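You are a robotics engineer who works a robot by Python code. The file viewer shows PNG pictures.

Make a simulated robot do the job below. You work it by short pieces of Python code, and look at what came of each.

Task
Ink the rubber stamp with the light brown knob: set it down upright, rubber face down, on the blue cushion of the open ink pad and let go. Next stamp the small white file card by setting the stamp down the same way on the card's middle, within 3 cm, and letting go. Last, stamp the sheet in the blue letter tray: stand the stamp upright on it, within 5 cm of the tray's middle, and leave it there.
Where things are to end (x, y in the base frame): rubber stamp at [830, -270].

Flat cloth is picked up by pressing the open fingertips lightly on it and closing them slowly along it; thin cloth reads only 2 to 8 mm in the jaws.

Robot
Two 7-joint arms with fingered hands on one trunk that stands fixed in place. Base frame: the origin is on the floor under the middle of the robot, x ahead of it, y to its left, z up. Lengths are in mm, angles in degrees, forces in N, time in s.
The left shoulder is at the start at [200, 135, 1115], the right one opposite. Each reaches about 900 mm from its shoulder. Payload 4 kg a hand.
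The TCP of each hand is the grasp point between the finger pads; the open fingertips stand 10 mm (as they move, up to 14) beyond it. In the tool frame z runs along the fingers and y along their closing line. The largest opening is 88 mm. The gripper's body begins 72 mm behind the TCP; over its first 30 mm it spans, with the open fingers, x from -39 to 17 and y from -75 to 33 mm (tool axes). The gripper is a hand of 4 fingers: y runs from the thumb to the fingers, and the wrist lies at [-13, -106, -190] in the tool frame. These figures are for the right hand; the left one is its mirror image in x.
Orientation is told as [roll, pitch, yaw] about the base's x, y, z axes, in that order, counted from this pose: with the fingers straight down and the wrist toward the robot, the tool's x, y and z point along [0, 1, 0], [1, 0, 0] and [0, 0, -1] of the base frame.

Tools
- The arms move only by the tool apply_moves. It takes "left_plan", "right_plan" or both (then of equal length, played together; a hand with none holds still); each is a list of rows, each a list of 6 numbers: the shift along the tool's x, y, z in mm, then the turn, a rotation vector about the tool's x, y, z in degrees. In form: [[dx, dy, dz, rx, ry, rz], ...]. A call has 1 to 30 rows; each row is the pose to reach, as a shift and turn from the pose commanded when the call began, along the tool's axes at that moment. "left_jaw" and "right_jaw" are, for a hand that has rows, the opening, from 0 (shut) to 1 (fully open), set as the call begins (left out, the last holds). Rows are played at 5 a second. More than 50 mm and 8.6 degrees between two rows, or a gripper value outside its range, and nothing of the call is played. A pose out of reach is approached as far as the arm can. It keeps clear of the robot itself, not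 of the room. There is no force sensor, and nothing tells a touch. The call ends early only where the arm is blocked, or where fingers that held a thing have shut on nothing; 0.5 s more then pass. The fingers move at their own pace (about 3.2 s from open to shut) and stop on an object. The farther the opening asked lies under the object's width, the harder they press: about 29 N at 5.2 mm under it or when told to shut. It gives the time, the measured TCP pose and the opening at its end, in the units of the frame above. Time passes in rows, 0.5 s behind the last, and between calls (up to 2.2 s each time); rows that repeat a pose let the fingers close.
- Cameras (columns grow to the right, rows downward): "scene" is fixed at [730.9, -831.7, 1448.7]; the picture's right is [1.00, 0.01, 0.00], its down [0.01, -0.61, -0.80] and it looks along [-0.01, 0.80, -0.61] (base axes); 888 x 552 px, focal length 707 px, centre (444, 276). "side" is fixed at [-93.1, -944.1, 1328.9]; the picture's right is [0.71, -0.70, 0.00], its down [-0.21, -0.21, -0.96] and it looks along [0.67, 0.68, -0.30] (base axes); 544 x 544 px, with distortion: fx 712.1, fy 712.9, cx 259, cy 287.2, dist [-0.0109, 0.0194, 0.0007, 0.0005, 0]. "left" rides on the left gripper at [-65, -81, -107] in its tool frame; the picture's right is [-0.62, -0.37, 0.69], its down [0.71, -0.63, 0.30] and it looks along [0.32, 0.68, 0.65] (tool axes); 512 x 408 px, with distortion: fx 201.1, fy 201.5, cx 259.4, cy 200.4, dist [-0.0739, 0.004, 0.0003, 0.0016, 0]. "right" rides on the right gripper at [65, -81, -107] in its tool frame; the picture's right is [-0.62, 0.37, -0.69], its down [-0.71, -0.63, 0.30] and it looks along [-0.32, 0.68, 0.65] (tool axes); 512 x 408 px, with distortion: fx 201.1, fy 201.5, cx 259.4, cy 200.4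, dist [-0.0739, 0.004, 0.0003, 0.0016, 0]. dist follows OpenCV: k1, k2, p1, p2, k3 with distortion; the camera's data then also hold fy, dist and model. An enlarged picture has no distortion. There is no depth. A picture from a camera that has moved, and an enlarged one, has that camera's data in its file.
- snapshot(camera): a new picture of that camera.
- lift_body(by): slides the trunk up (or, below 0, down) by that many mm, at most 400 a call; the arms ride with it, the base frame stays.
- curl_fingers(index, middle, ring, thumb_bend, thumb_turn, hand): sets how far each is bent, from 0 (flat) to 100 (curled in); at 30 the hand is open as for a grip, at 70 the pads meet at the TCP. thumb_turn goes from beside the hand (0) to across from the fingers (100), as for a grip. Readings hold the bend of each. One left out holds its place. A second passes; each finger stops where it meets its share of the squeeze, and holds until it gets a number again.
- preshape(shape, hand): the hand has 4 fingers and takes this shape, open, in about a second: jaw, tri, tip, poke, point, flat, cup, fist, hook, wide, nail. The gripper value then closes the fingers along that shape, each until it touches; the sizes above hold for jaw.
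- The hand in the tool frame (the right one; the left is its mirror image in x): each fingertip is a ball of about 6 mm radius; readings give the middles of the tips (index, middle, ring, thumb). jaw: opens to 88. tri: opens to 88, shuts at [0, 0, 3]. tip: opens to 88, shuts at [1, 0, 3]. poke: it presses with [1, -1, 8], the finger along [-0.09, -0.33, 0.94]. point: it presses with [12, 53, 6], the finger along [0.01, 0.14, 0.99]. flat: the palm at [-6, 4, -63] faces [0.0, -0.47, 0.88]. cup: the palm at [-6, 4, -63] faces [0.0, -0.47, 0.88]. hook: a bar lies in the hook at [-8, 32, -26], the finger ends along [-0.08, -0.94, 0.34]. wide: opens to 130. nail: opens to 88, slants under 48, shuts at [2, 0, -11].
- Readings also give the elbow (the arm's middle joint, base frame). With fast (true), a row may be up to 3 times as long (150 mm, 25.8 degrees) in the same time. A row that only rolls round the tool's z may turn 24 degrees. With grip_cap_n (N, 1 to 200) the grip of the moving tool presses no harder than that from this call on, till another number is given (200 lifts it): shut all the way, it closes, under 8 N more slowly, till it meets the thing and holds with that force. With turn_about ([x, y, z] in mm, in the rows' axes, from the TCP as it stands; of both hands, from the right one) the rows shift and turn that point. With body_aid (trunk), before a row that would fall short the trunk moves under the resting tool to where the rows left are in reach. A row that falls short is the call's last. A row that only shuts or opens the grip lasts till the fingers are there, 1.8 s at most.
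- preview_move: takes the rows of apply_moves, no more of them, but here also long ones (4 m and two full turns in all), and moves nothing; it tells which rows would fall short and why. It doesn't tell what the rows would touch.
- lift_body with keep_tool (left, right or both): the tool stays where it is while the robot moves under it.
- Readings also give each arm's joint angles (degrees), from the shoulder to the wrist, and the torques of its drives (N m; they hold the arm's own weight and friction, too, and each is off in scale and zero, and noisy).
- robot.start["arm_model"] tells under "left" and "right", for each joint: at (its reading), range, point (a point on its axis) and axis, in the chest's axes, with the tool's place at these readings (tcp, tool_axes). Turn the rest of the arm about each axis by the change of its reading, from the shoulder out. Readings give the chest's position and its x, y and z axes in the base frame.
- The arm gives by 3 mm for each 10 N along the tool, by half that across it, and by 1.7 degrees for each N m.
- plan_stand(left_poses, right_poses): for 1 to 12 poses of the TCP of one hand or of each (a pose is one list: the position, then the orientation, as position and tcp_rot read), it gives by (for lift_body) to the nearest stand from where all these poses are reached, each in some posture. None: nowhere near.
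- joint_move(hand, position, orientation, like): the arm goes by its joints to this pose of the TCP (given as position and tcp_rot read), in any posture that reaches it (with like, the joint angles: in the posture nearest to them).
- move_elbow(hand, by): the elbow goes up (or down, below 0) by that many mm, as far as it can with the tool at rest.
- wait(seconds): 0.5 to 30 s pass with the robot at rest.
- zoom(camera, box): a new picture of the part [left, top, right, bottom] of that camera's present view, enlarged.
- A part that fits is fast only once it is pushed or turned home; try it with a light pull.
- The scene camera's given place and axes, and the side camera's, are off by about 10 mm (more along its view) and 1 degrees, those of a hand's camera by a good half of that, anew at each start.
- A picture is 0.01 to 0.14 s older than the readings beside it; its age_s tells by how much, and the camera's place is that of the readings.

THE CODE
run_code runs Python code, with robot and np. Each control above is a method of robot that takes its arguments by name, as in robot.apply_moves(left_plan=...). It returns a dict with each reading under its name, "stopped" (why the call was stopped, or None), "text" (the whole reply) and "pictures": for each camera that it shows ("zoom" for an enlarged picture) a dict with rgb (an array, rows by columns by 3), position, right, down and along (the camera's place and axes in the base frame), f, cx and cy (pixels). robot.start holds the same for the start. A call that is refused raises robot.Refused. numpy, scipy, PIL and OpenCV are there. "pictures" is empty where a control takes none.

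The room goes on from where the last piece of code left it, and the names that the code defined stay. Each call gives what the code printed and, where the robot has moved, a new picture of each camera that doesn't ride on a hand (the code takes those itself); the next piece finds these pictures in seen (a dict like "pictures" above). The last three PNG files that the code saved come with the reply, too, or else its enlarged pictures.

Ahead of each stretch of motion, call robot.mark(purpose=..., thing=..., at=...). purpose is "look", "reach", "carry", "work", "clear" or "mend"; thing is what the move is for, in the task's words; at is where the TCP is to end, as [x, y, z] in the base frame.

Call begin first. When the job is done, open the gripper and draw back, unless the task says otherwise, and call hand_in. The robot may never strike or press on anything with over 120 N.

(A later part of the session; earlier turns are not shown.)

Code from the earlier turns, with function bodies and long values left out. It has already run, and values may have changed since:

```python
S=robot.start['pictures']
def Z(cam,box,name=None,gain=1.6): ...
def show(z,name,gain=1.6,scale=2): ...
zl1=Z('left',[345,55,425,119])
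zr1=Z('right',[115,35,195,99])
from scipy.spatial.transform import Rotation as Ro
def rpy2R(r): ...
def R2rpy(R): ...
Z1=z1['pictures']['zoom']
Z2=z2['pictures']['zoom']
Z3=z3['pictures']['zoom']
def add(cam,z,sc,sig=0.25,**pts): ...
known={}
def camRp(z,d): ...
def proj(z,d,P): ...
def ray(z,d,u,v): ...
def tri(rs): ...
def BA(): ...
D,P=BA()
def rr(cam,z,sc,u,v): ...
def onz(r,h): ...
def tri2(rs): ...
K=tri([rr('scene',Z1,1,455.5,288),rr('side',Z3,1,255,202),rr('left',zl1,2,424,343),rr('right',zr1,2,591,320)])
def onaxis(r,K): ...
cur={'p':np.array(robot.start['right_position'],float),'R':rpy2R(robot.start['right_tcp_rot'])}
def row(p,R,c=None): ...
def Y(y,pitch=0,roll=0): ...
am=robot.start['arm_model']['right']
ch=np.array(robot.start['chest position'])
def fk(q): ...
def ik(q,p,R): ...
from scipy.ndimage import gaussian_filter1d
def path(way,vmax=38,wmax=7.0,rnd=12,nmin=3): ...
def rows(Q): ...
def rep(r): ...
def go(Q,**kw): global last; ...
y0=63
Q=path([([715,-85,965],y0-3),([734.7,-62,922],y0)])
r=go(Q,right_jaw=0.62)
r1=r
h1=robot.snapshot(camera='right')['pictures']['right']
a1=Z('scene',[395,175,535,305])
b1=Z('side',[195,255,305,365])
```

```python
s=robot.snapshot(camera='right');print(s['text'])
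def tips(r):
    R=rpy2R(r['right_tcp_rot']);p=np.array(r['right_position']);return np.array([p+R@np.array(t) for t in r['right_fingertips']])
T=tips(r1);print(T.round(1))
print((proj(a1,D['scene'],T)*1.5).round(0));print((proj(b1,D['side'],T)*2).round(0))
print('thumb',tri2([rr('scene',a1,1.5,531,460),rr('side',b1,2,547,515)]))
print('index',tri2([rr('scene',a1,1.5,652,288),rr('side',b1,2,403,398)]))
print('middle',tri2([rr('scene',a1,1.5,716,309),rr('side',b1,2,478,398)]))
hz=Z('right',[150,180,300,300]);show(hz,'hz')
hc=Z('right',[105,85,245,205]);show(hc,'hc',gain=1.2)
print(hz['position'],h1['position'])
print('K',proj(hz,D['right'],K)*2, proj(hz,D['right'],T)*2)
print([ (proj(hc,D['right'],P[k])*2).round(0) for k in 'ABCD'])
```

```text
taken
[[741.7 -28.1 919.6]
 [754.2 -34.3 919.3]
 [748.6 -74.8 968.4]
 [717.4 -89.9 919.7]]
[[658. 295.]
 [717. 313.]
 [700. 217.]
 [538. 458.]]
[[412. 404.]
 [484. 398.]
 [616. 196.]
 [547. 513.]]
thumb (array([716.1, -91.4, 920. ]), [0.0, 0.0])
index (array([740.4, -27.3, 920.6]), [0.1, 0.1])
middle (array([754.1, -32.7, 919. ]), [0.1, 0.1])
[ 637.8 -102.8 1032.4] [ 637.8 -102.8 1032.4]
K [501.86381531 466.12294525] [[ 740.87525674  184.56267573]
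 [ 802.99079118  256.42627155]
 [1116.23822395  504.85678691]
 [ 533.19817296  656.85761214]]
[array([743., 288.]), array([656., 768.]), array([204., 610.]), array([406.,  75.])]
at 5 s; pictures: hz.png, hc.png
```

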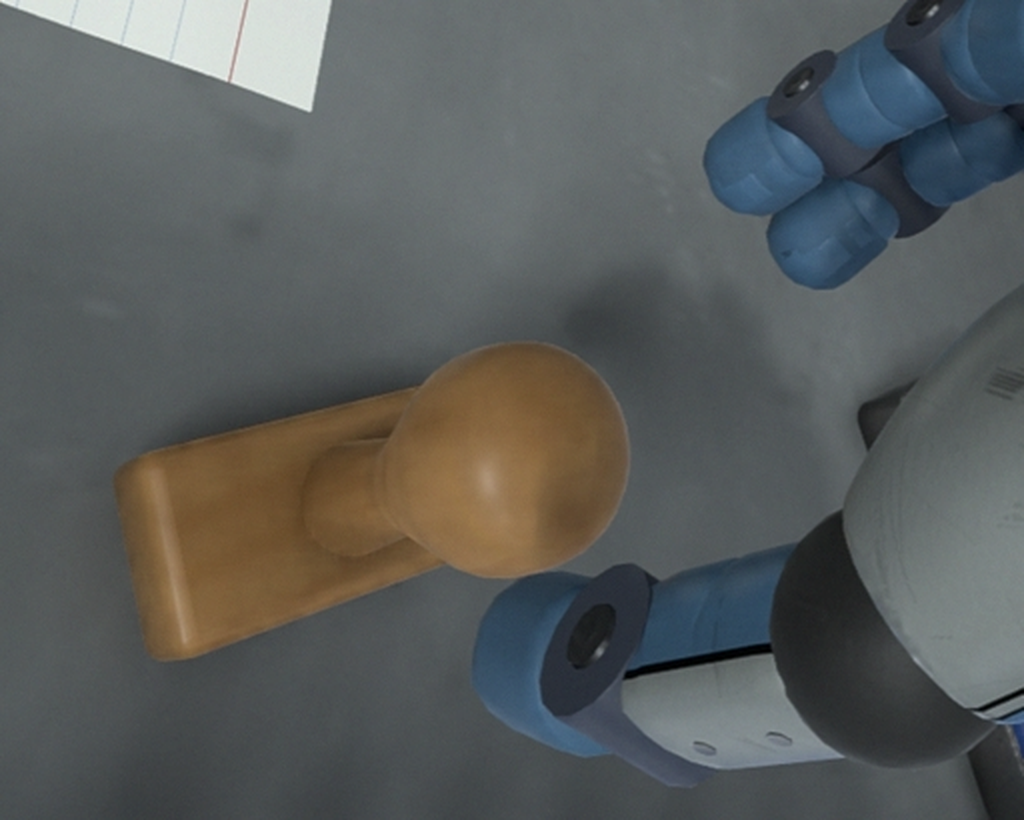

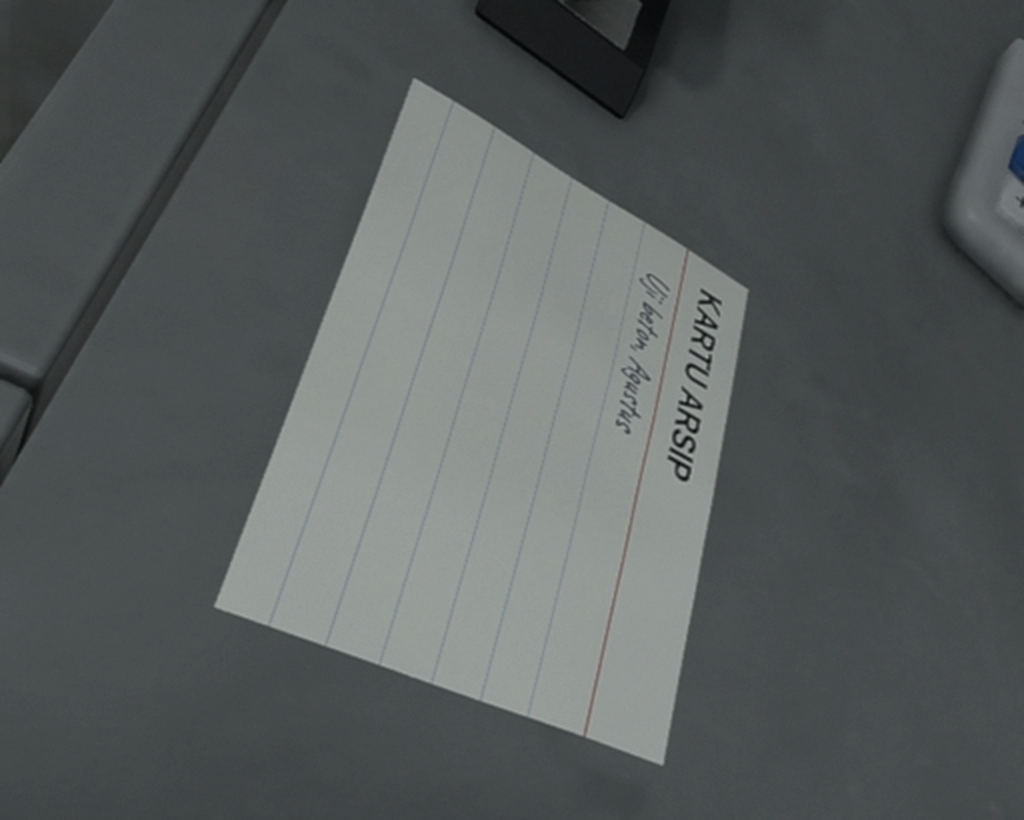

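```python
Rc0,pc0=camRp(S['right'],np.zeros(6));Rt0=rpy2R(robot.start['right_tcp_rot']);pt0=np.array(robot.start['right_position'])
Rct=Rt0.T@Rc0;pct=Rt0.T@(pc0-pt0);print(pct)
def tcp_from(z):
    Rc,pc=camRp(z,np.zeros(6));Rt=Rc@Rct.T;return (pc-Rt@pct),R2rpy(Rt)
print(tcp_from(hz))
add('right',hc,2,sig=0.5,A=(749,290),B=(664,765),C=(214.5,607),D=(414,78))
pp,rp=tcp_from(hz)
T=np.array([pp+rpy2R(rp)@np.array(t) for t in r1['right_fingertips']])
known.update(i1=T[0],m1=T[1],t1=T[3])
add('scene',a1,1.5,sig=0.9,t1=(531,460),i1=(652,288),m1=(716,309))
add('side',b1,2,sig=0.7,t1=(547,515),i1=(403,398),m1=(478,398))
add('right',hz,2,sig=3,t1=(540,660),i1=(750,165),m1=(815,243))
add('right',hz,2,sig=0.8,K=(509,459))
add('scene',Z1,1,sig=.4,K=(455.5,288));add('side',Z3,1,sig=.4,K=(255,202));add('left',zl1,2,sig=.5,K=(424,343));add('right',zr1,2,sig=.5,K=(591,320))
D,P=BA()
tt=[tri([rr('scene',a1,1.5,*a),rr('side',b1,2,*b)]) for a,b in [((531,460),(547,515)),((652,288),(403,398)),((716,309),(478,398))]]
print(tt[0]/2+tt[1]/4+tt[2]/4, T[3]/2+T[0]/4+T[1]/4)
```

```text
[  66.35643272  -82.50570549 -108.65616594]
(array([734.22487763, -60.15559438, 923.31183546]), array([2.96409877e-02, 2.77054229e-01, 6.28216746e+01]))
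cost 23.975552176168907 177
scene [-3.26  7.23 -6.82 -0.08  0.12 -0.89]
side [-2.65 -1.23  1.32 -0.41 -0.02 -0.36]
left [-5.58 -2.31 -0.32  0.08 -0.33  0.31]
right [ 1.24 -0.23 -5.61  0.49  0.29 -0.15]
A [716.1 136.6 820.7] [0.7 0.9 0.9]
B [722.6   9.7 820.2] [0.7 0.7 0.9]
C [646.3   6.  820.4] [0.5 0.6 0.8]
D [640.1 132.9 820.7] [0.5 0.8 0.9]
K [736.5 -61.3 881.5] [0.7 0.7 0.8]
P1 [879.4 -13.9 834.5] [0.9 1.1 1.1]
P2 [933.5  16.9 833.9] [1.1 1.3 1.2]
P3 [981.8 -68.2 833.2] [1.2 1.3 1.3]
P4 [929.6 -98.6 833. ] [2.6 1.2 1.9]
S1 [ 679.8 -167.4  825.1] [0.7 0.7 0.9]
S2 [ 976.7 -163.1  824.8] [1.4 1.2 1.1]
seal [ 709.2 -200.6  824.7] [0.8 0.8 0.9]
right rt [ 0.6 -1.6]
[733.62137765 -60.05989525 919.46571018] [734.07897678 -60.43598515 919.98832542]
at 5 s; pictures: none, as the robot has not moved
```

```python
robot.mark(purpose='reach',thing='rubber stamp with the light brown knob',at=[736.5,-61.5,881])
Q=path([([736.9,-62.6,880.5],y0)],vmax=16)
r=go(Q)
hold=lambda n:np.array([np.r_[cur['p'],R2rpy(cur['R'])]]*n)
r=go(hold(1),right_jaw=0.0,grip_cap_n=12)
r2=r
a2=Z('scene',[405,205,515,305]);show(a2,'a2',scale=1.5,gain=2)
b2=Z('side',[200,275,295,370]);show(b2,'b2',gain=2)
h2=Z('right',[160,180,310,300]);show(h2,'h2')
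print(r['text'])
```

```text
t 5.9 stopped None
  position [735.8, -61.6, 882.7]
  tcp_rot [-0.1, 0.2, 63.1]
  finger_gap 53.3
  bend [45.0, 45.0, 95.0, 46.0, 99.0]
  fingertips [[6.7, 32.7, 3.2], [-7.3, 32.9, 3.5], [-20.6, -5.9, -45.5], [0.3, -33.4, 3.3]]
  joint angles [2.7, 49.1, -0.3, 98.6, 68.3, 36.4, -124.5]
  joint torques [1.23, -19.4, 0.22, -4.74, 0.19, 0.3, -0.05]
  elbow [495.2, -149.6, 1324.8]
  chest [201.0, -0.6, 1113.4]
t 8.0 stopped None
  position [735.3, -62.2, 880.3]
  tcp_rot [0.0, 0.2, 63.0]
  finger_gap 24.9
  bend [61.0, 60.0, 98.0, 57.0, 100.0]
  fingertips [[6.9, 15.7, 3.2], [-6.6, 16.9, 3.5], [-20.7, -6.4, -51.3], [-0.2, -19.8, 1.9]]
  joint angles [2.8, 49.1, -0.3, 98.7, 68.3, 36.4, -124.6]
  joint torques [0.46, -19.62, 0.16, -5.42, 0.15, 0.38, 0.0]
  elbow [498.8, -149.2, 1327.0]
  chest [201.0, -0.6, 1113.4]
clock: 8.0
left_position: [530.5, 177.5, 1069.6]
left_tcp_rot: [0.1, 0.1, 0.0]
left_finger_gap: 87.5
left_shape: jaw
left_bend: [30.0, 30.0, 30.0, 30.0, 97.0]
left_fingertips: [[-4.3, 49.1, 2.2], [9.0, 50.3, 3.1], [23.4, 49.4, -0.1], [-0.7, -49.9, 1.2]]
left_joint angles: [-23.6, -8.6, -34.6, 146.1, 27.7, 5.3, -39.2]
left_joint torques: [-0.49, -3.28, 0.25, -5.06, 0.13, -0.45, -0.05]
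left_elbow: [184.1, 164.5, 1477.3]
right_position: [735.3, -62.2, 880.3]
right_tcp_rot: [0.0, 0.2, 63.0]
right_finger_gap: 24.9
right_shape: tri
right_bend: [61.0, 60.0, 98.0, 57.0, 100.0]
right_fingertips: [[6.9, 15.7, 3.2], [-6.6, 16.9, 3.5], [-20.7, -6.4, -51.3], [-0.2, -19.8, 1.9]]
right_joint angles: [2.8, 49.1, -0.3, 98.7, 68.3, 36.4, -124.6]
right_joint torques: [0.46, -19.62, 0.16, -5.42, 0.15, 0.38, 0.0]
right_elbow: [498.8, -149.2, 1327.0]
right joints allow a turn about the tool's z of: [360.0, -150.0]
trunk travel left (down, up): [-570.0, 200.0]
chest position: [201.0, -0.6, 1113.4]
chest axes: [[1.0, 0.0, -0.0014], [0.0, 1.0, 0.0], [0.0014, 0.0, 1.0]]
at 8 s; pictures: scene, side, a2.png, b2.png, h2.png
```

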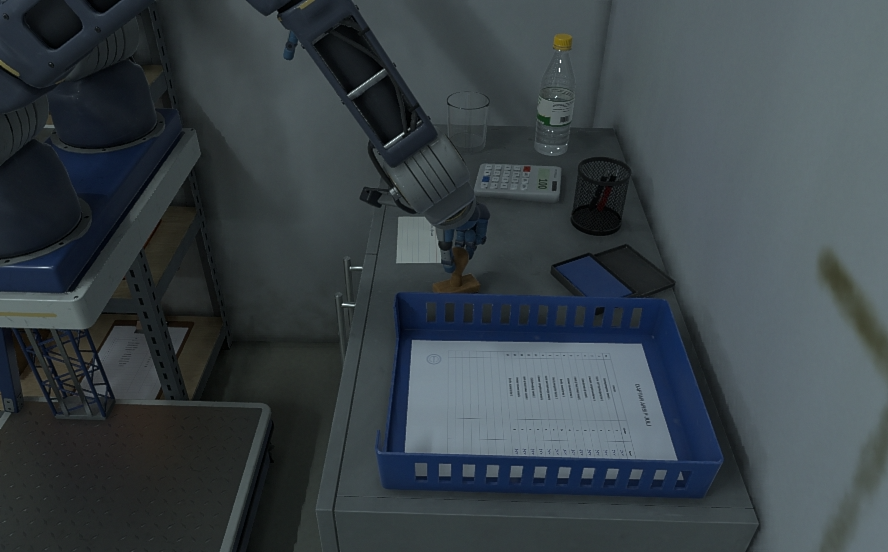

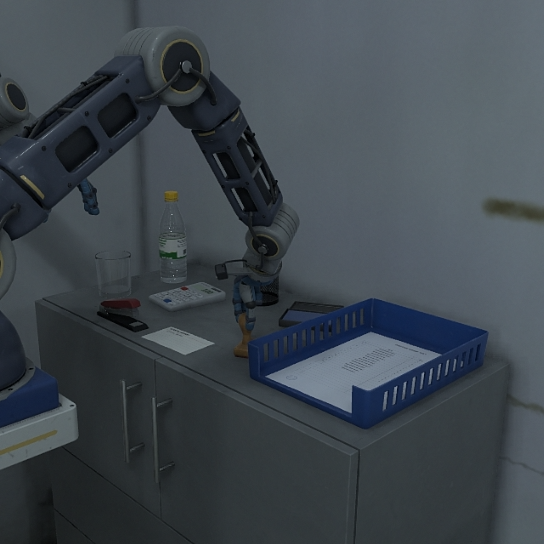

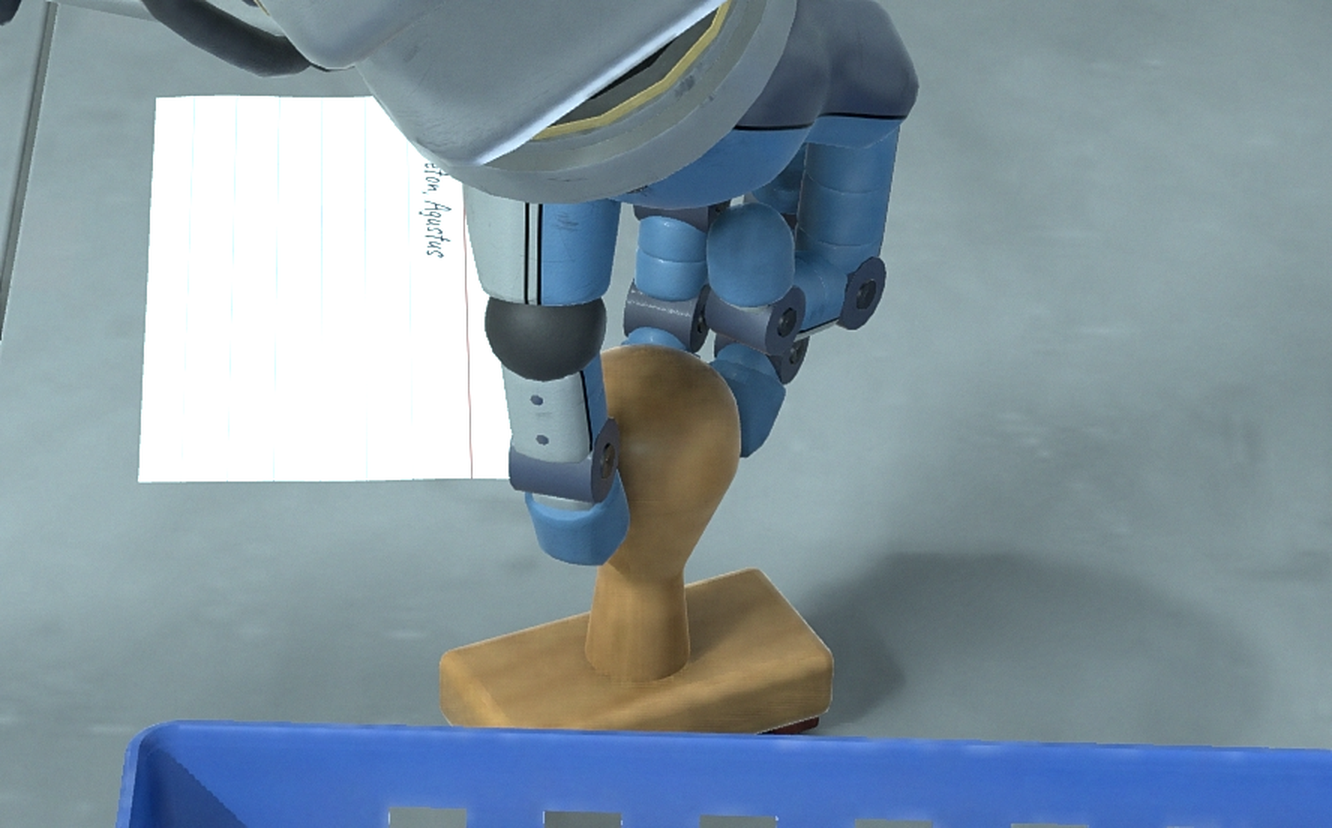

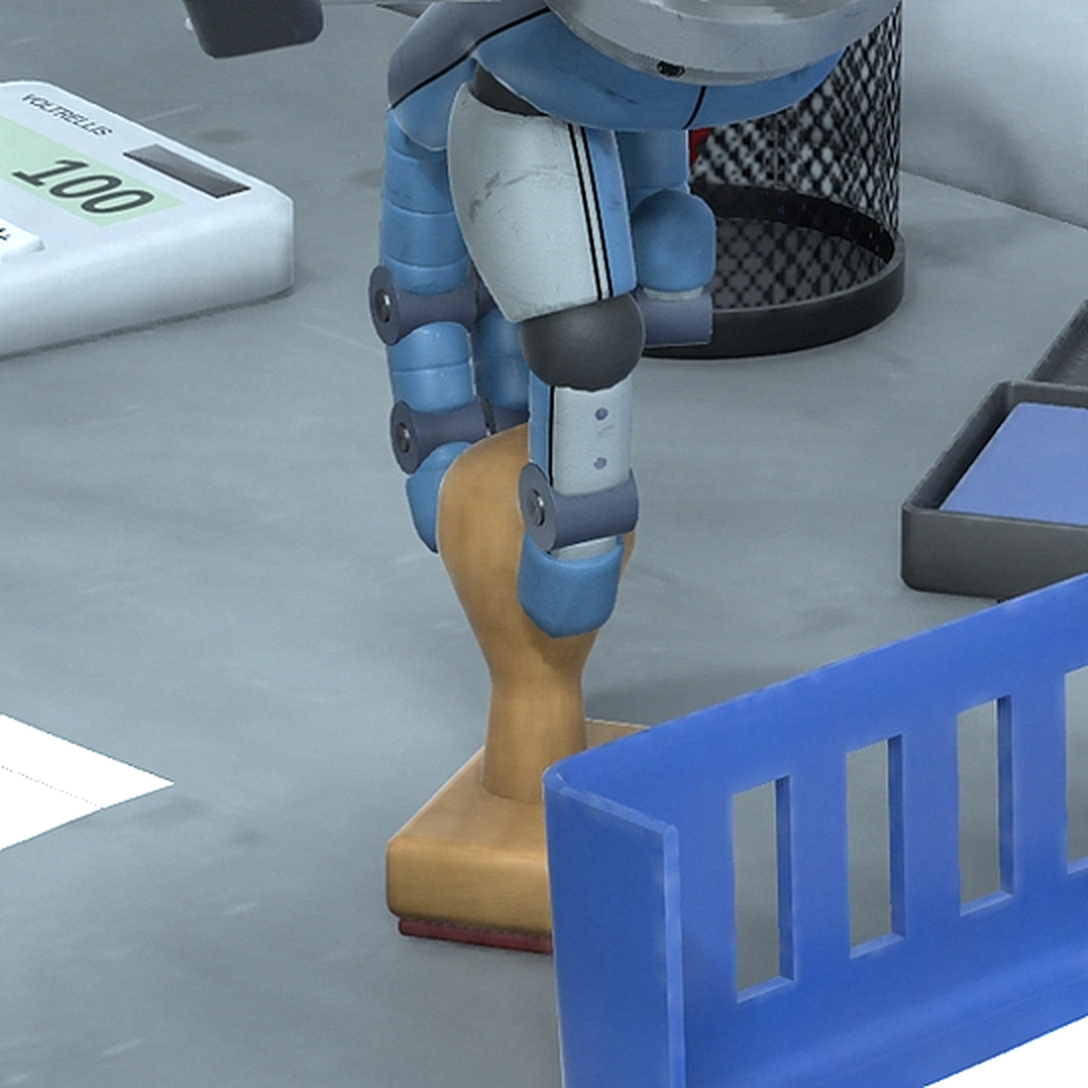

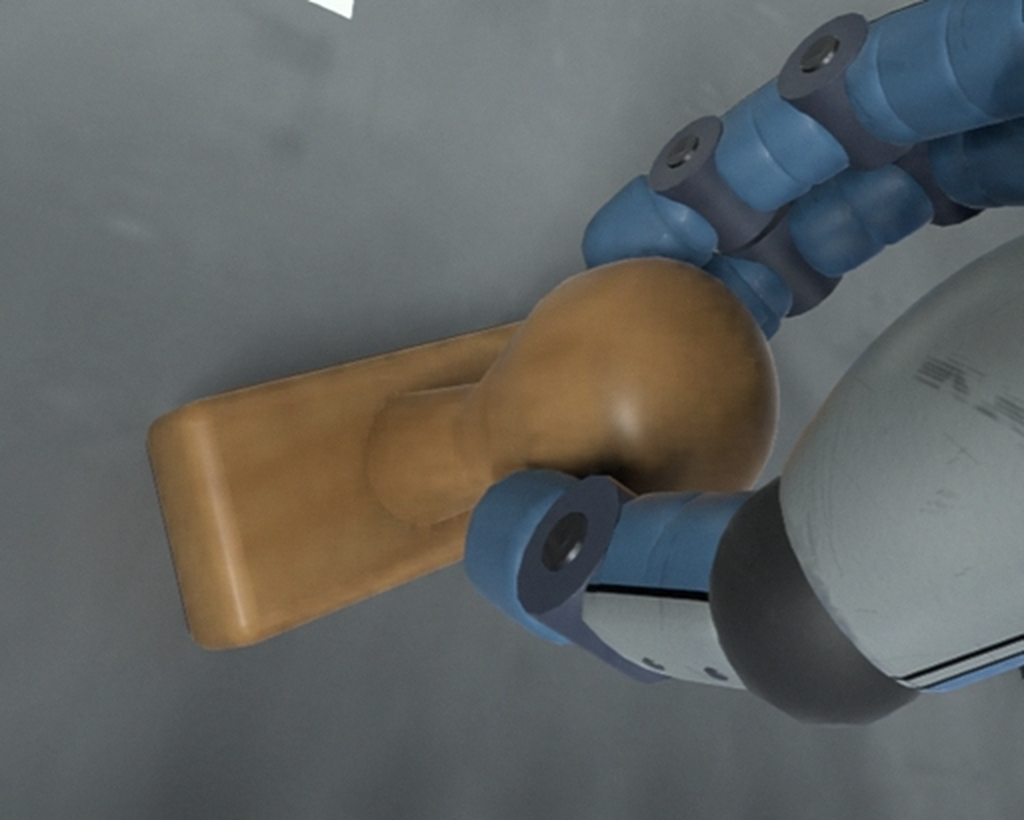

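```python
Pc=np.mean([P[k] for k in('P1','P2','P3','P4')],0);Cc=np.mean([P[k] for k in 'ABCD'],0);print(Pc,Cc)
y1=-20
Q=path([([738,-62,928],y0),([915,-43,932],y1+3),([931.5,-41.3,910],y1)],rnd=14)
pv=robot.preview_move(right_plan=rows(Q)+[row(p,Y(y)) for p,y in [([931.5,-41.3,893],y1),([931.5,-41.3,930],y1),([681,71,920],39),([681,71,881],39)]])
print(len(Q),pv['text'].split('\n')[0])
np.set_printoptions(suppress=True)
print(Q.round(0))
if 'every row' in pv['text']:
    robot.mark(purpose='carry',thing='rubber stamp onto the blue cushion of the ink pad',at=[931,-41,894])
    r3=go(Q)
    a3=Z('scene',[530,205,660,325]);show(a3,'a3',scale=1.5,gain=2)
    b3=Z('side',[265,245,360,340]);show(b3,'b3',gain=2)
    h3=Z('right',[130,160,310,330]);show(h3,'h3')
```

```text
[931.08366069 -40.9462423  833.64414641] [681.28428382  71.28658218 820.46636247]
16 every row is in reach
[[737. -62. 889.   0.   0.  63.]
 [738. -62. 911.   0.   0.  63.]
 [746. -61. 928.   0.   0.  59.]
 [761. -60. 929.   0.   0.  53.]
 [776. -58. 929.   0.   0.  46.]
 [792. -56. 929.   0.   0.  39.]
 [807. -55. 930.   0.   0.  32.]
 [822. -53. 930.   0.   0.  25.]
 [838. -51. 930.   0.   0.  18.]
 [853. -50. 931.   0.   0.  11.]
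 [869. -48. 931.   0.   0.   4.]
 [884. -46. 931.   0.   0.  -3.]
 [899. -45. 932.   0.   0. -10.]
 [914. -43. 929.   0.   0. -16.]
 [927. -42. 916.   0.   0. -19.]
 [932. -41. 910.   0.   0. -20.]]
t 11.7 stopped None
  position [928.9, -39.1, 910.5]
  tcp_rot [0.0, -0.3, -20.1]
  finger_gap 22.4
  bend [61.0, 61.0, 100.0, 58.0, 100.0]
  fingertips [[6.9, 15.7, 3.2], [-8.1, 17.5, 3.2], [-21.4, -2.7, -55.2], [-0.2, -19.8, 1.9]]
  joint angles [-33.1, 76.4, -58.2, 56.6, 54.8, 35.5, 8.3]
  joint torques [0.17, -24.06, -5.92, -4.01, 0.03, -0.94, -0.05]
  elbow [514.6, 31.9, 1182.2]
  chest [201.5, 0.5, 1113.9]
at 12 s; pictures: scene, side, a3.png, b3.png, h3.png
```

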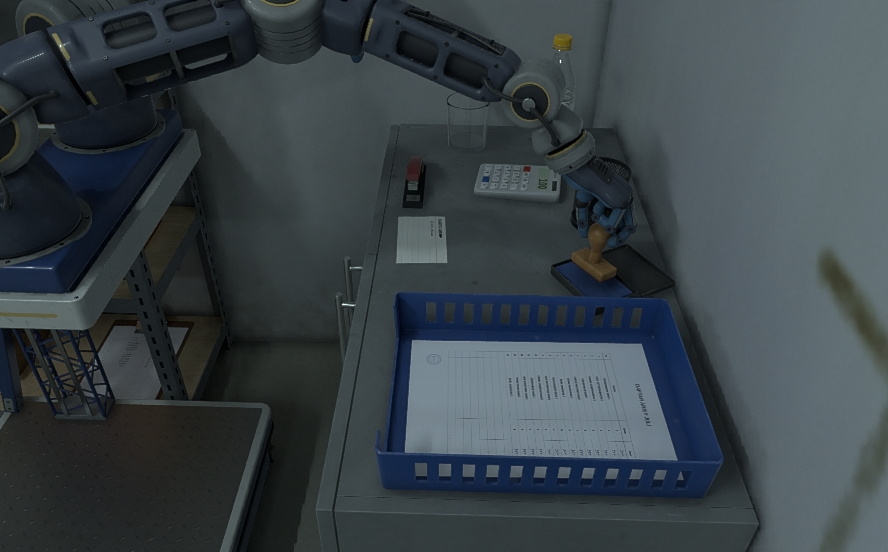

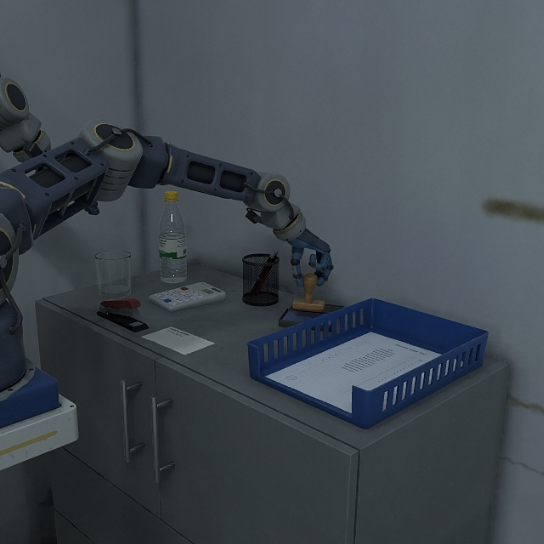

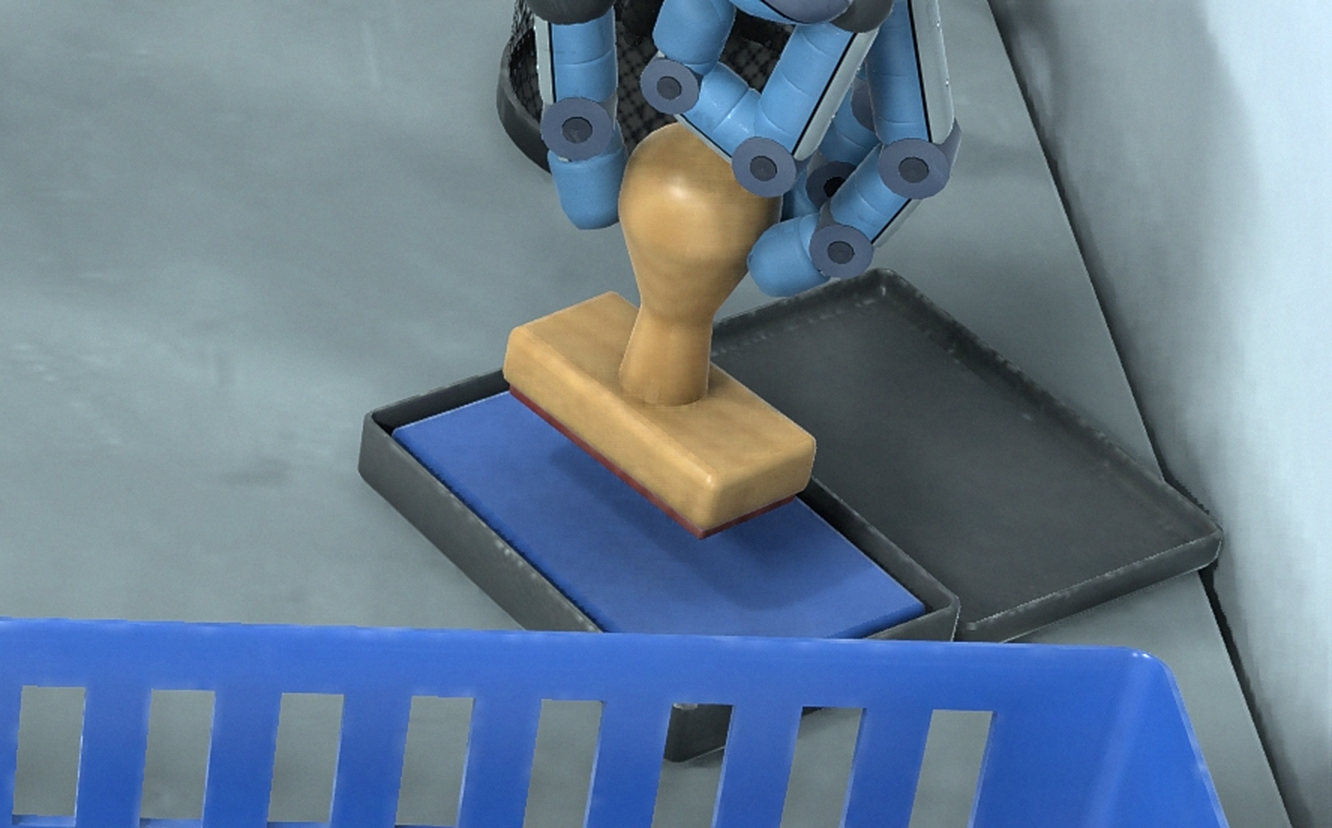

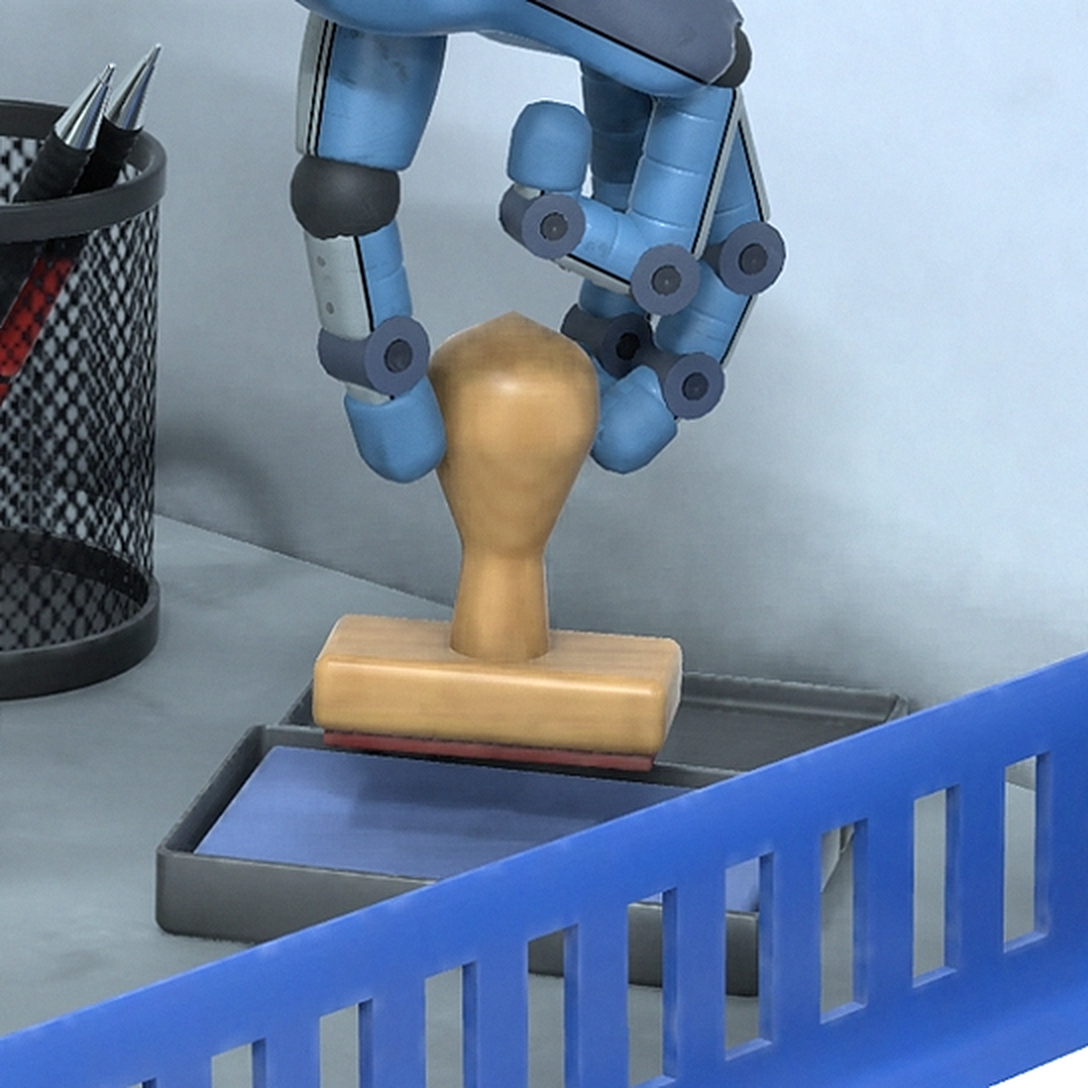

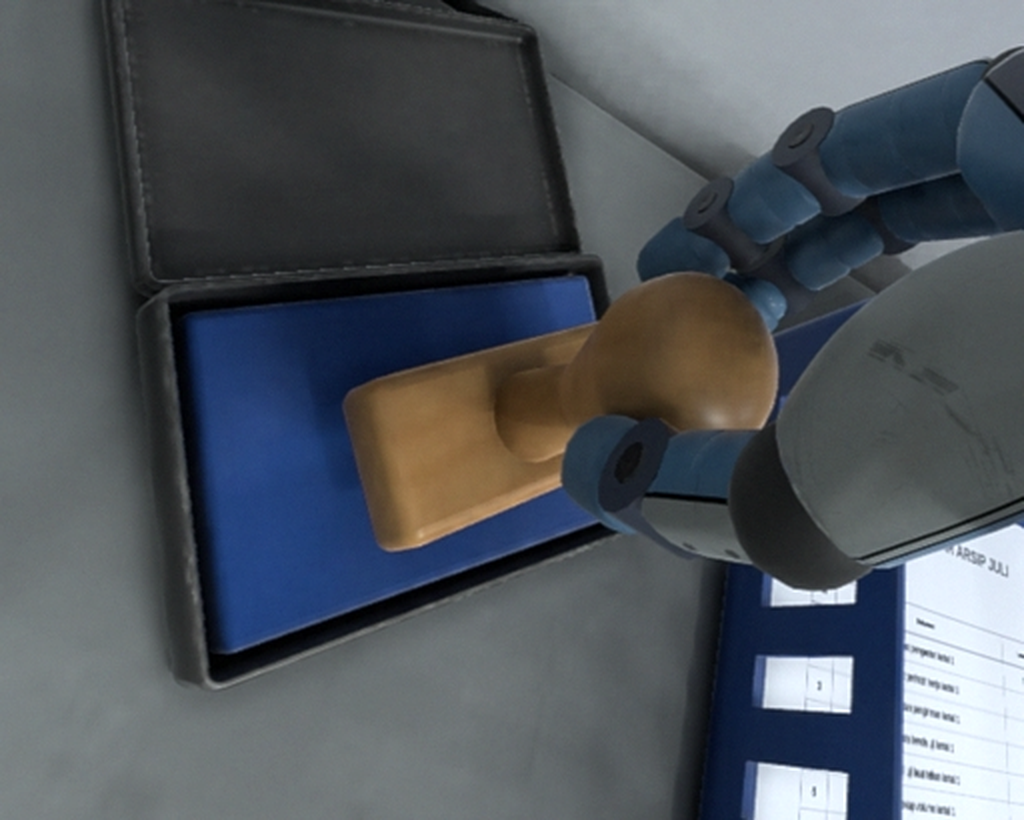

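```python
c1=tri2([rr('scene',a3,1.5,510,393),rr('side',b3,2,324,745)]);c2=tri2([rr('scene',a3,1.5,702,540),rr('side',b3,2,651,771)])
print(c1,c2)
kk=tri2([rr('scene',a3,1.5,699,202),rr('side',b3,2,514,396),rr('right',h3,2,682,362)]);print(kk)
nb=tri2([rr('scene',a3,1.5,664,378),rr('side',b3,2,499,645)]);print(nb)
print(onz(rr('scene',a3,1.5,795,501),c2[0][2]))
print([tri2([rr('scene',a3,1.5,*a),rr('right',h3,2,*b)]) for a,b in [((392,432),(222,645)),((925,605),(586,277))]])
print(tri2([rr('side',b3,2,273,747),rr('right',h3,2,188,316),rr('scene',Z2,1,316,181)]))
print(tcp_from(h3))
```

```text
(array([900.7, -24.7, 852.7]), [0.0, 0.0]) (array([933.1, -72.3, 852.3]), [0.1, 0.1])
(array([928.7, -41.9, 913.7]), [1.0, 0.9, 0.4])
(array([927.8, -40.9, 869. ]), [0.1, 0.1])
[953.86469827 -58.65387084 852.3       ]
[(array([879.8, -13.1, 833.4]), [0.2, 0.2]), (array([980.7, -69.4, 834.8]), [0.3, 0.3])]
(array([932.6,  16.3, 834.2]), [0.7, 0.5, 0.9])
(array([928.69143224, -42.01214648, 911.34067973]), array([  0.03147853,  -0.23083709, -20.0471454 ]))
at 12 s; pictures: none, as the robot has not moved
```

```python
robot.mark(purpose='carry',thing='rubber stamp onto the blue cushion of the ink pad',at=[931,-41,892])
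r=go(path([([933.5,-41.0,889.8]  ,y1)],vmax=8,nmin=4))
b4=Z('side',[265,245,360,340]);show(b4,'b4',gain=2)
a4=Z('scene',[530,205,660,325]);show(a4,'a4',scale=1.5,gain=2)
```

```text
t 12.7 stopped None
  position [932.7, -41.3, 891.6]
  tcp_rot [0.0, -0.3, -20.1]
  finger_gap 22.7
  bend [62.0, 61.0, 100.0, 58.0, 100.0]
  fingertips [[6.8, 14.8, 2.8], [-7.6, 15.3, 3.2], [-21.4, -2.7, -55.2], [0.6, -19.0, 2.0]]
  joint angles [-32.3, 78.6, -57.6, 54.9, 54.8, 34.6, 9.4]
  joint torques [0.7, -20.88, -5.14, -3.86, -0.04, -0.26, 0.04]
  elbow [518.5, 27.5, 1166.2]
  chest [201.4, 0.5, 1114.1]
at 13 s; pictures: scene, side, b4.png, a4.png
```

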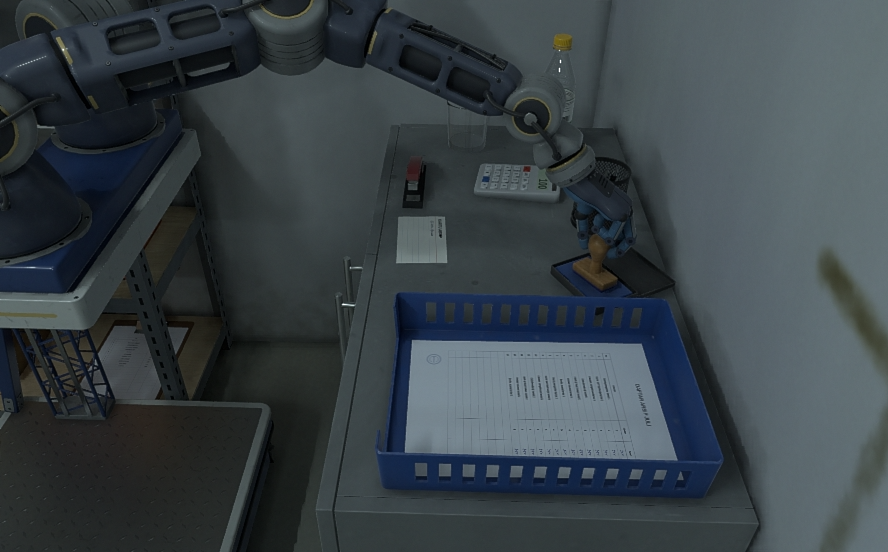

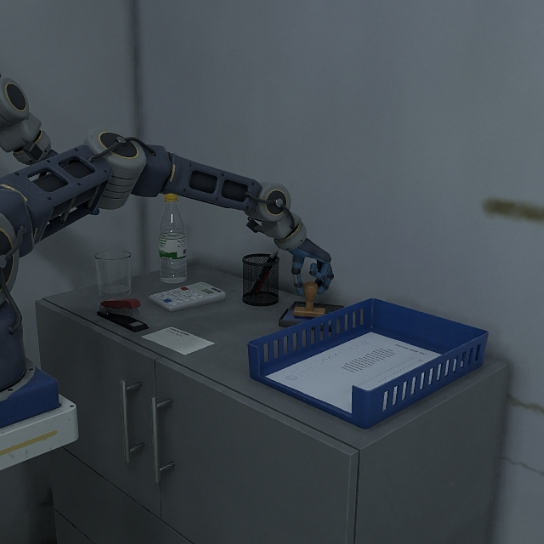

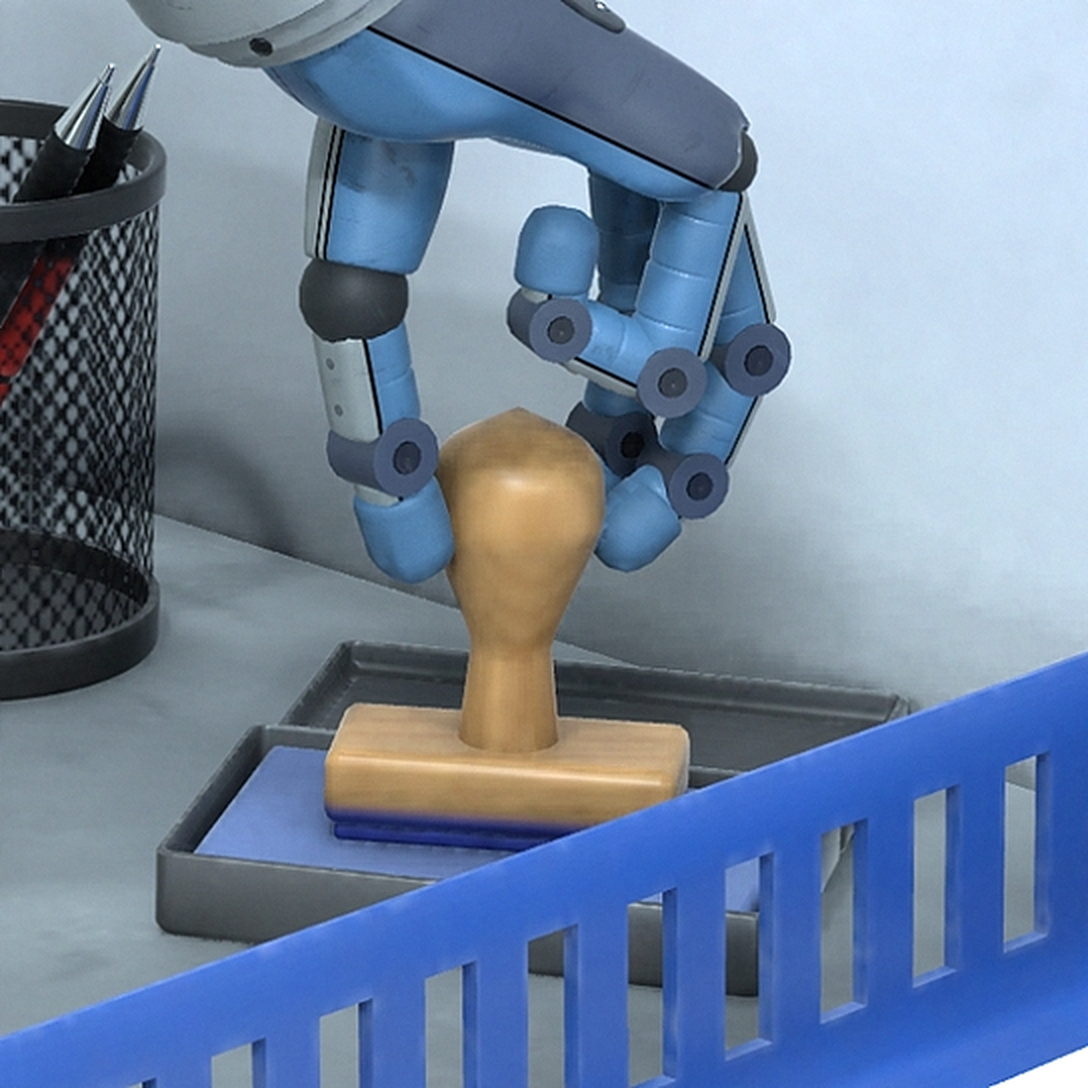

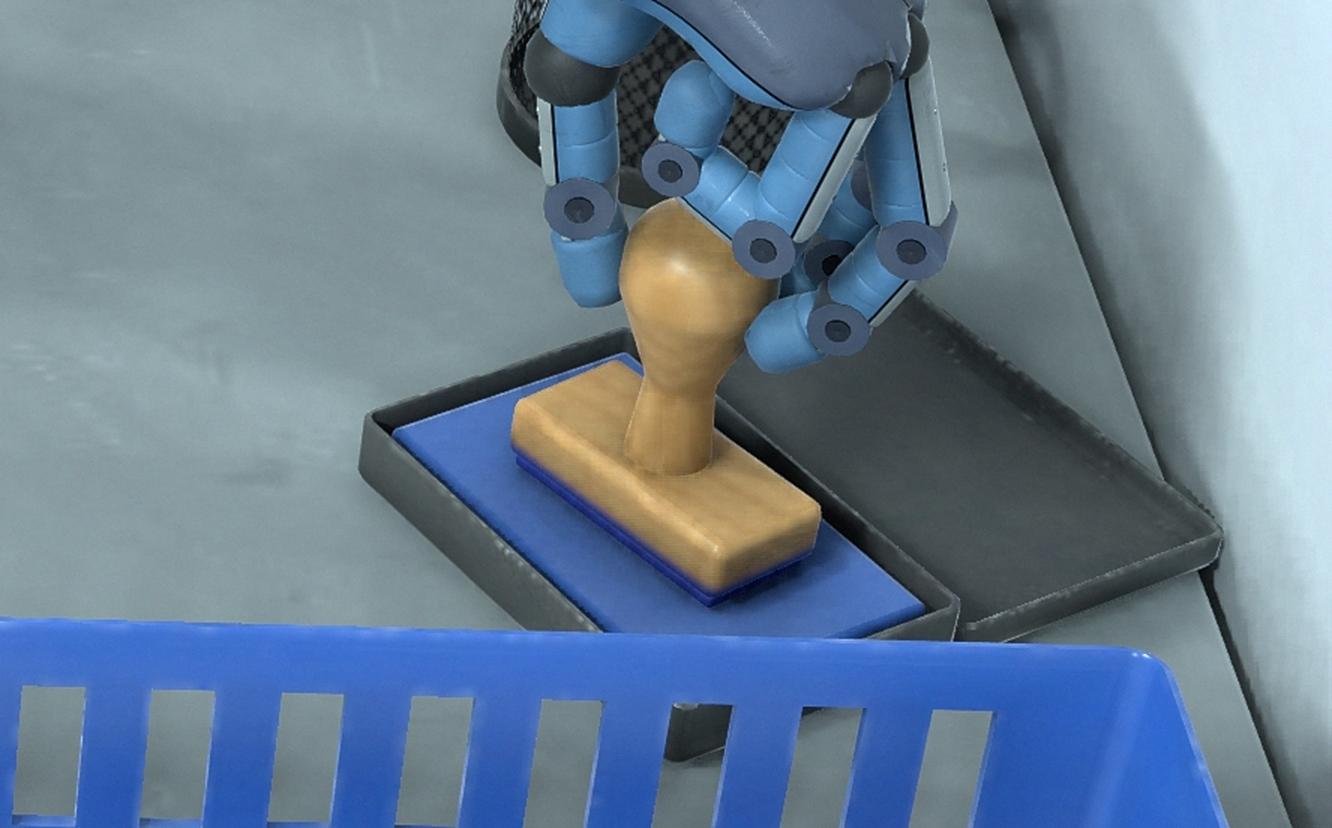

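```python
robot.mark(purpose='clear',thing='rubber stamp on the ink pad',at=[932,-41,891])
r4=go(hold(1),right_jaw=0.75)
b5=Z('side',[265,245,360,340]);show(b5,'b5',gain=2)
a5=Z('scene',[530,205,660,325]);show(a5,'a5',scale=1.5,gain=2)
h5=Z('right',[130,160,310,330]);show(h5,'h5')
```

```text
t 13.8 stopped None
  position [931.2, -39.8, 889.2]
  tcp_rot [0.0, -0.2, -20.1]
  finger_gap 65.0
  bend [40.0, 40.0, 96.0, 41.0, 99.0]
  fingertips [[8.2, 39.5, 3.5], [-6.5, 38.9, 3.3], [-21.4, -5.9, -47.5], [-0.1, -39.5, 2.0]]
  joint angles [-32.3, 78.7, -57.5, 54.8, 54.8, 34.6, 9.4]
  joint torques [0.37, -23.8, -5.98, -4.09, -0.04, -0.75, -0.01]
  elbow [518.2, 31.8, 1163.8]
  chest [201.5, 0.5, 1113.9]
at 14 s; pictures: scene, side, b5.png, a5.png, h5.png
```

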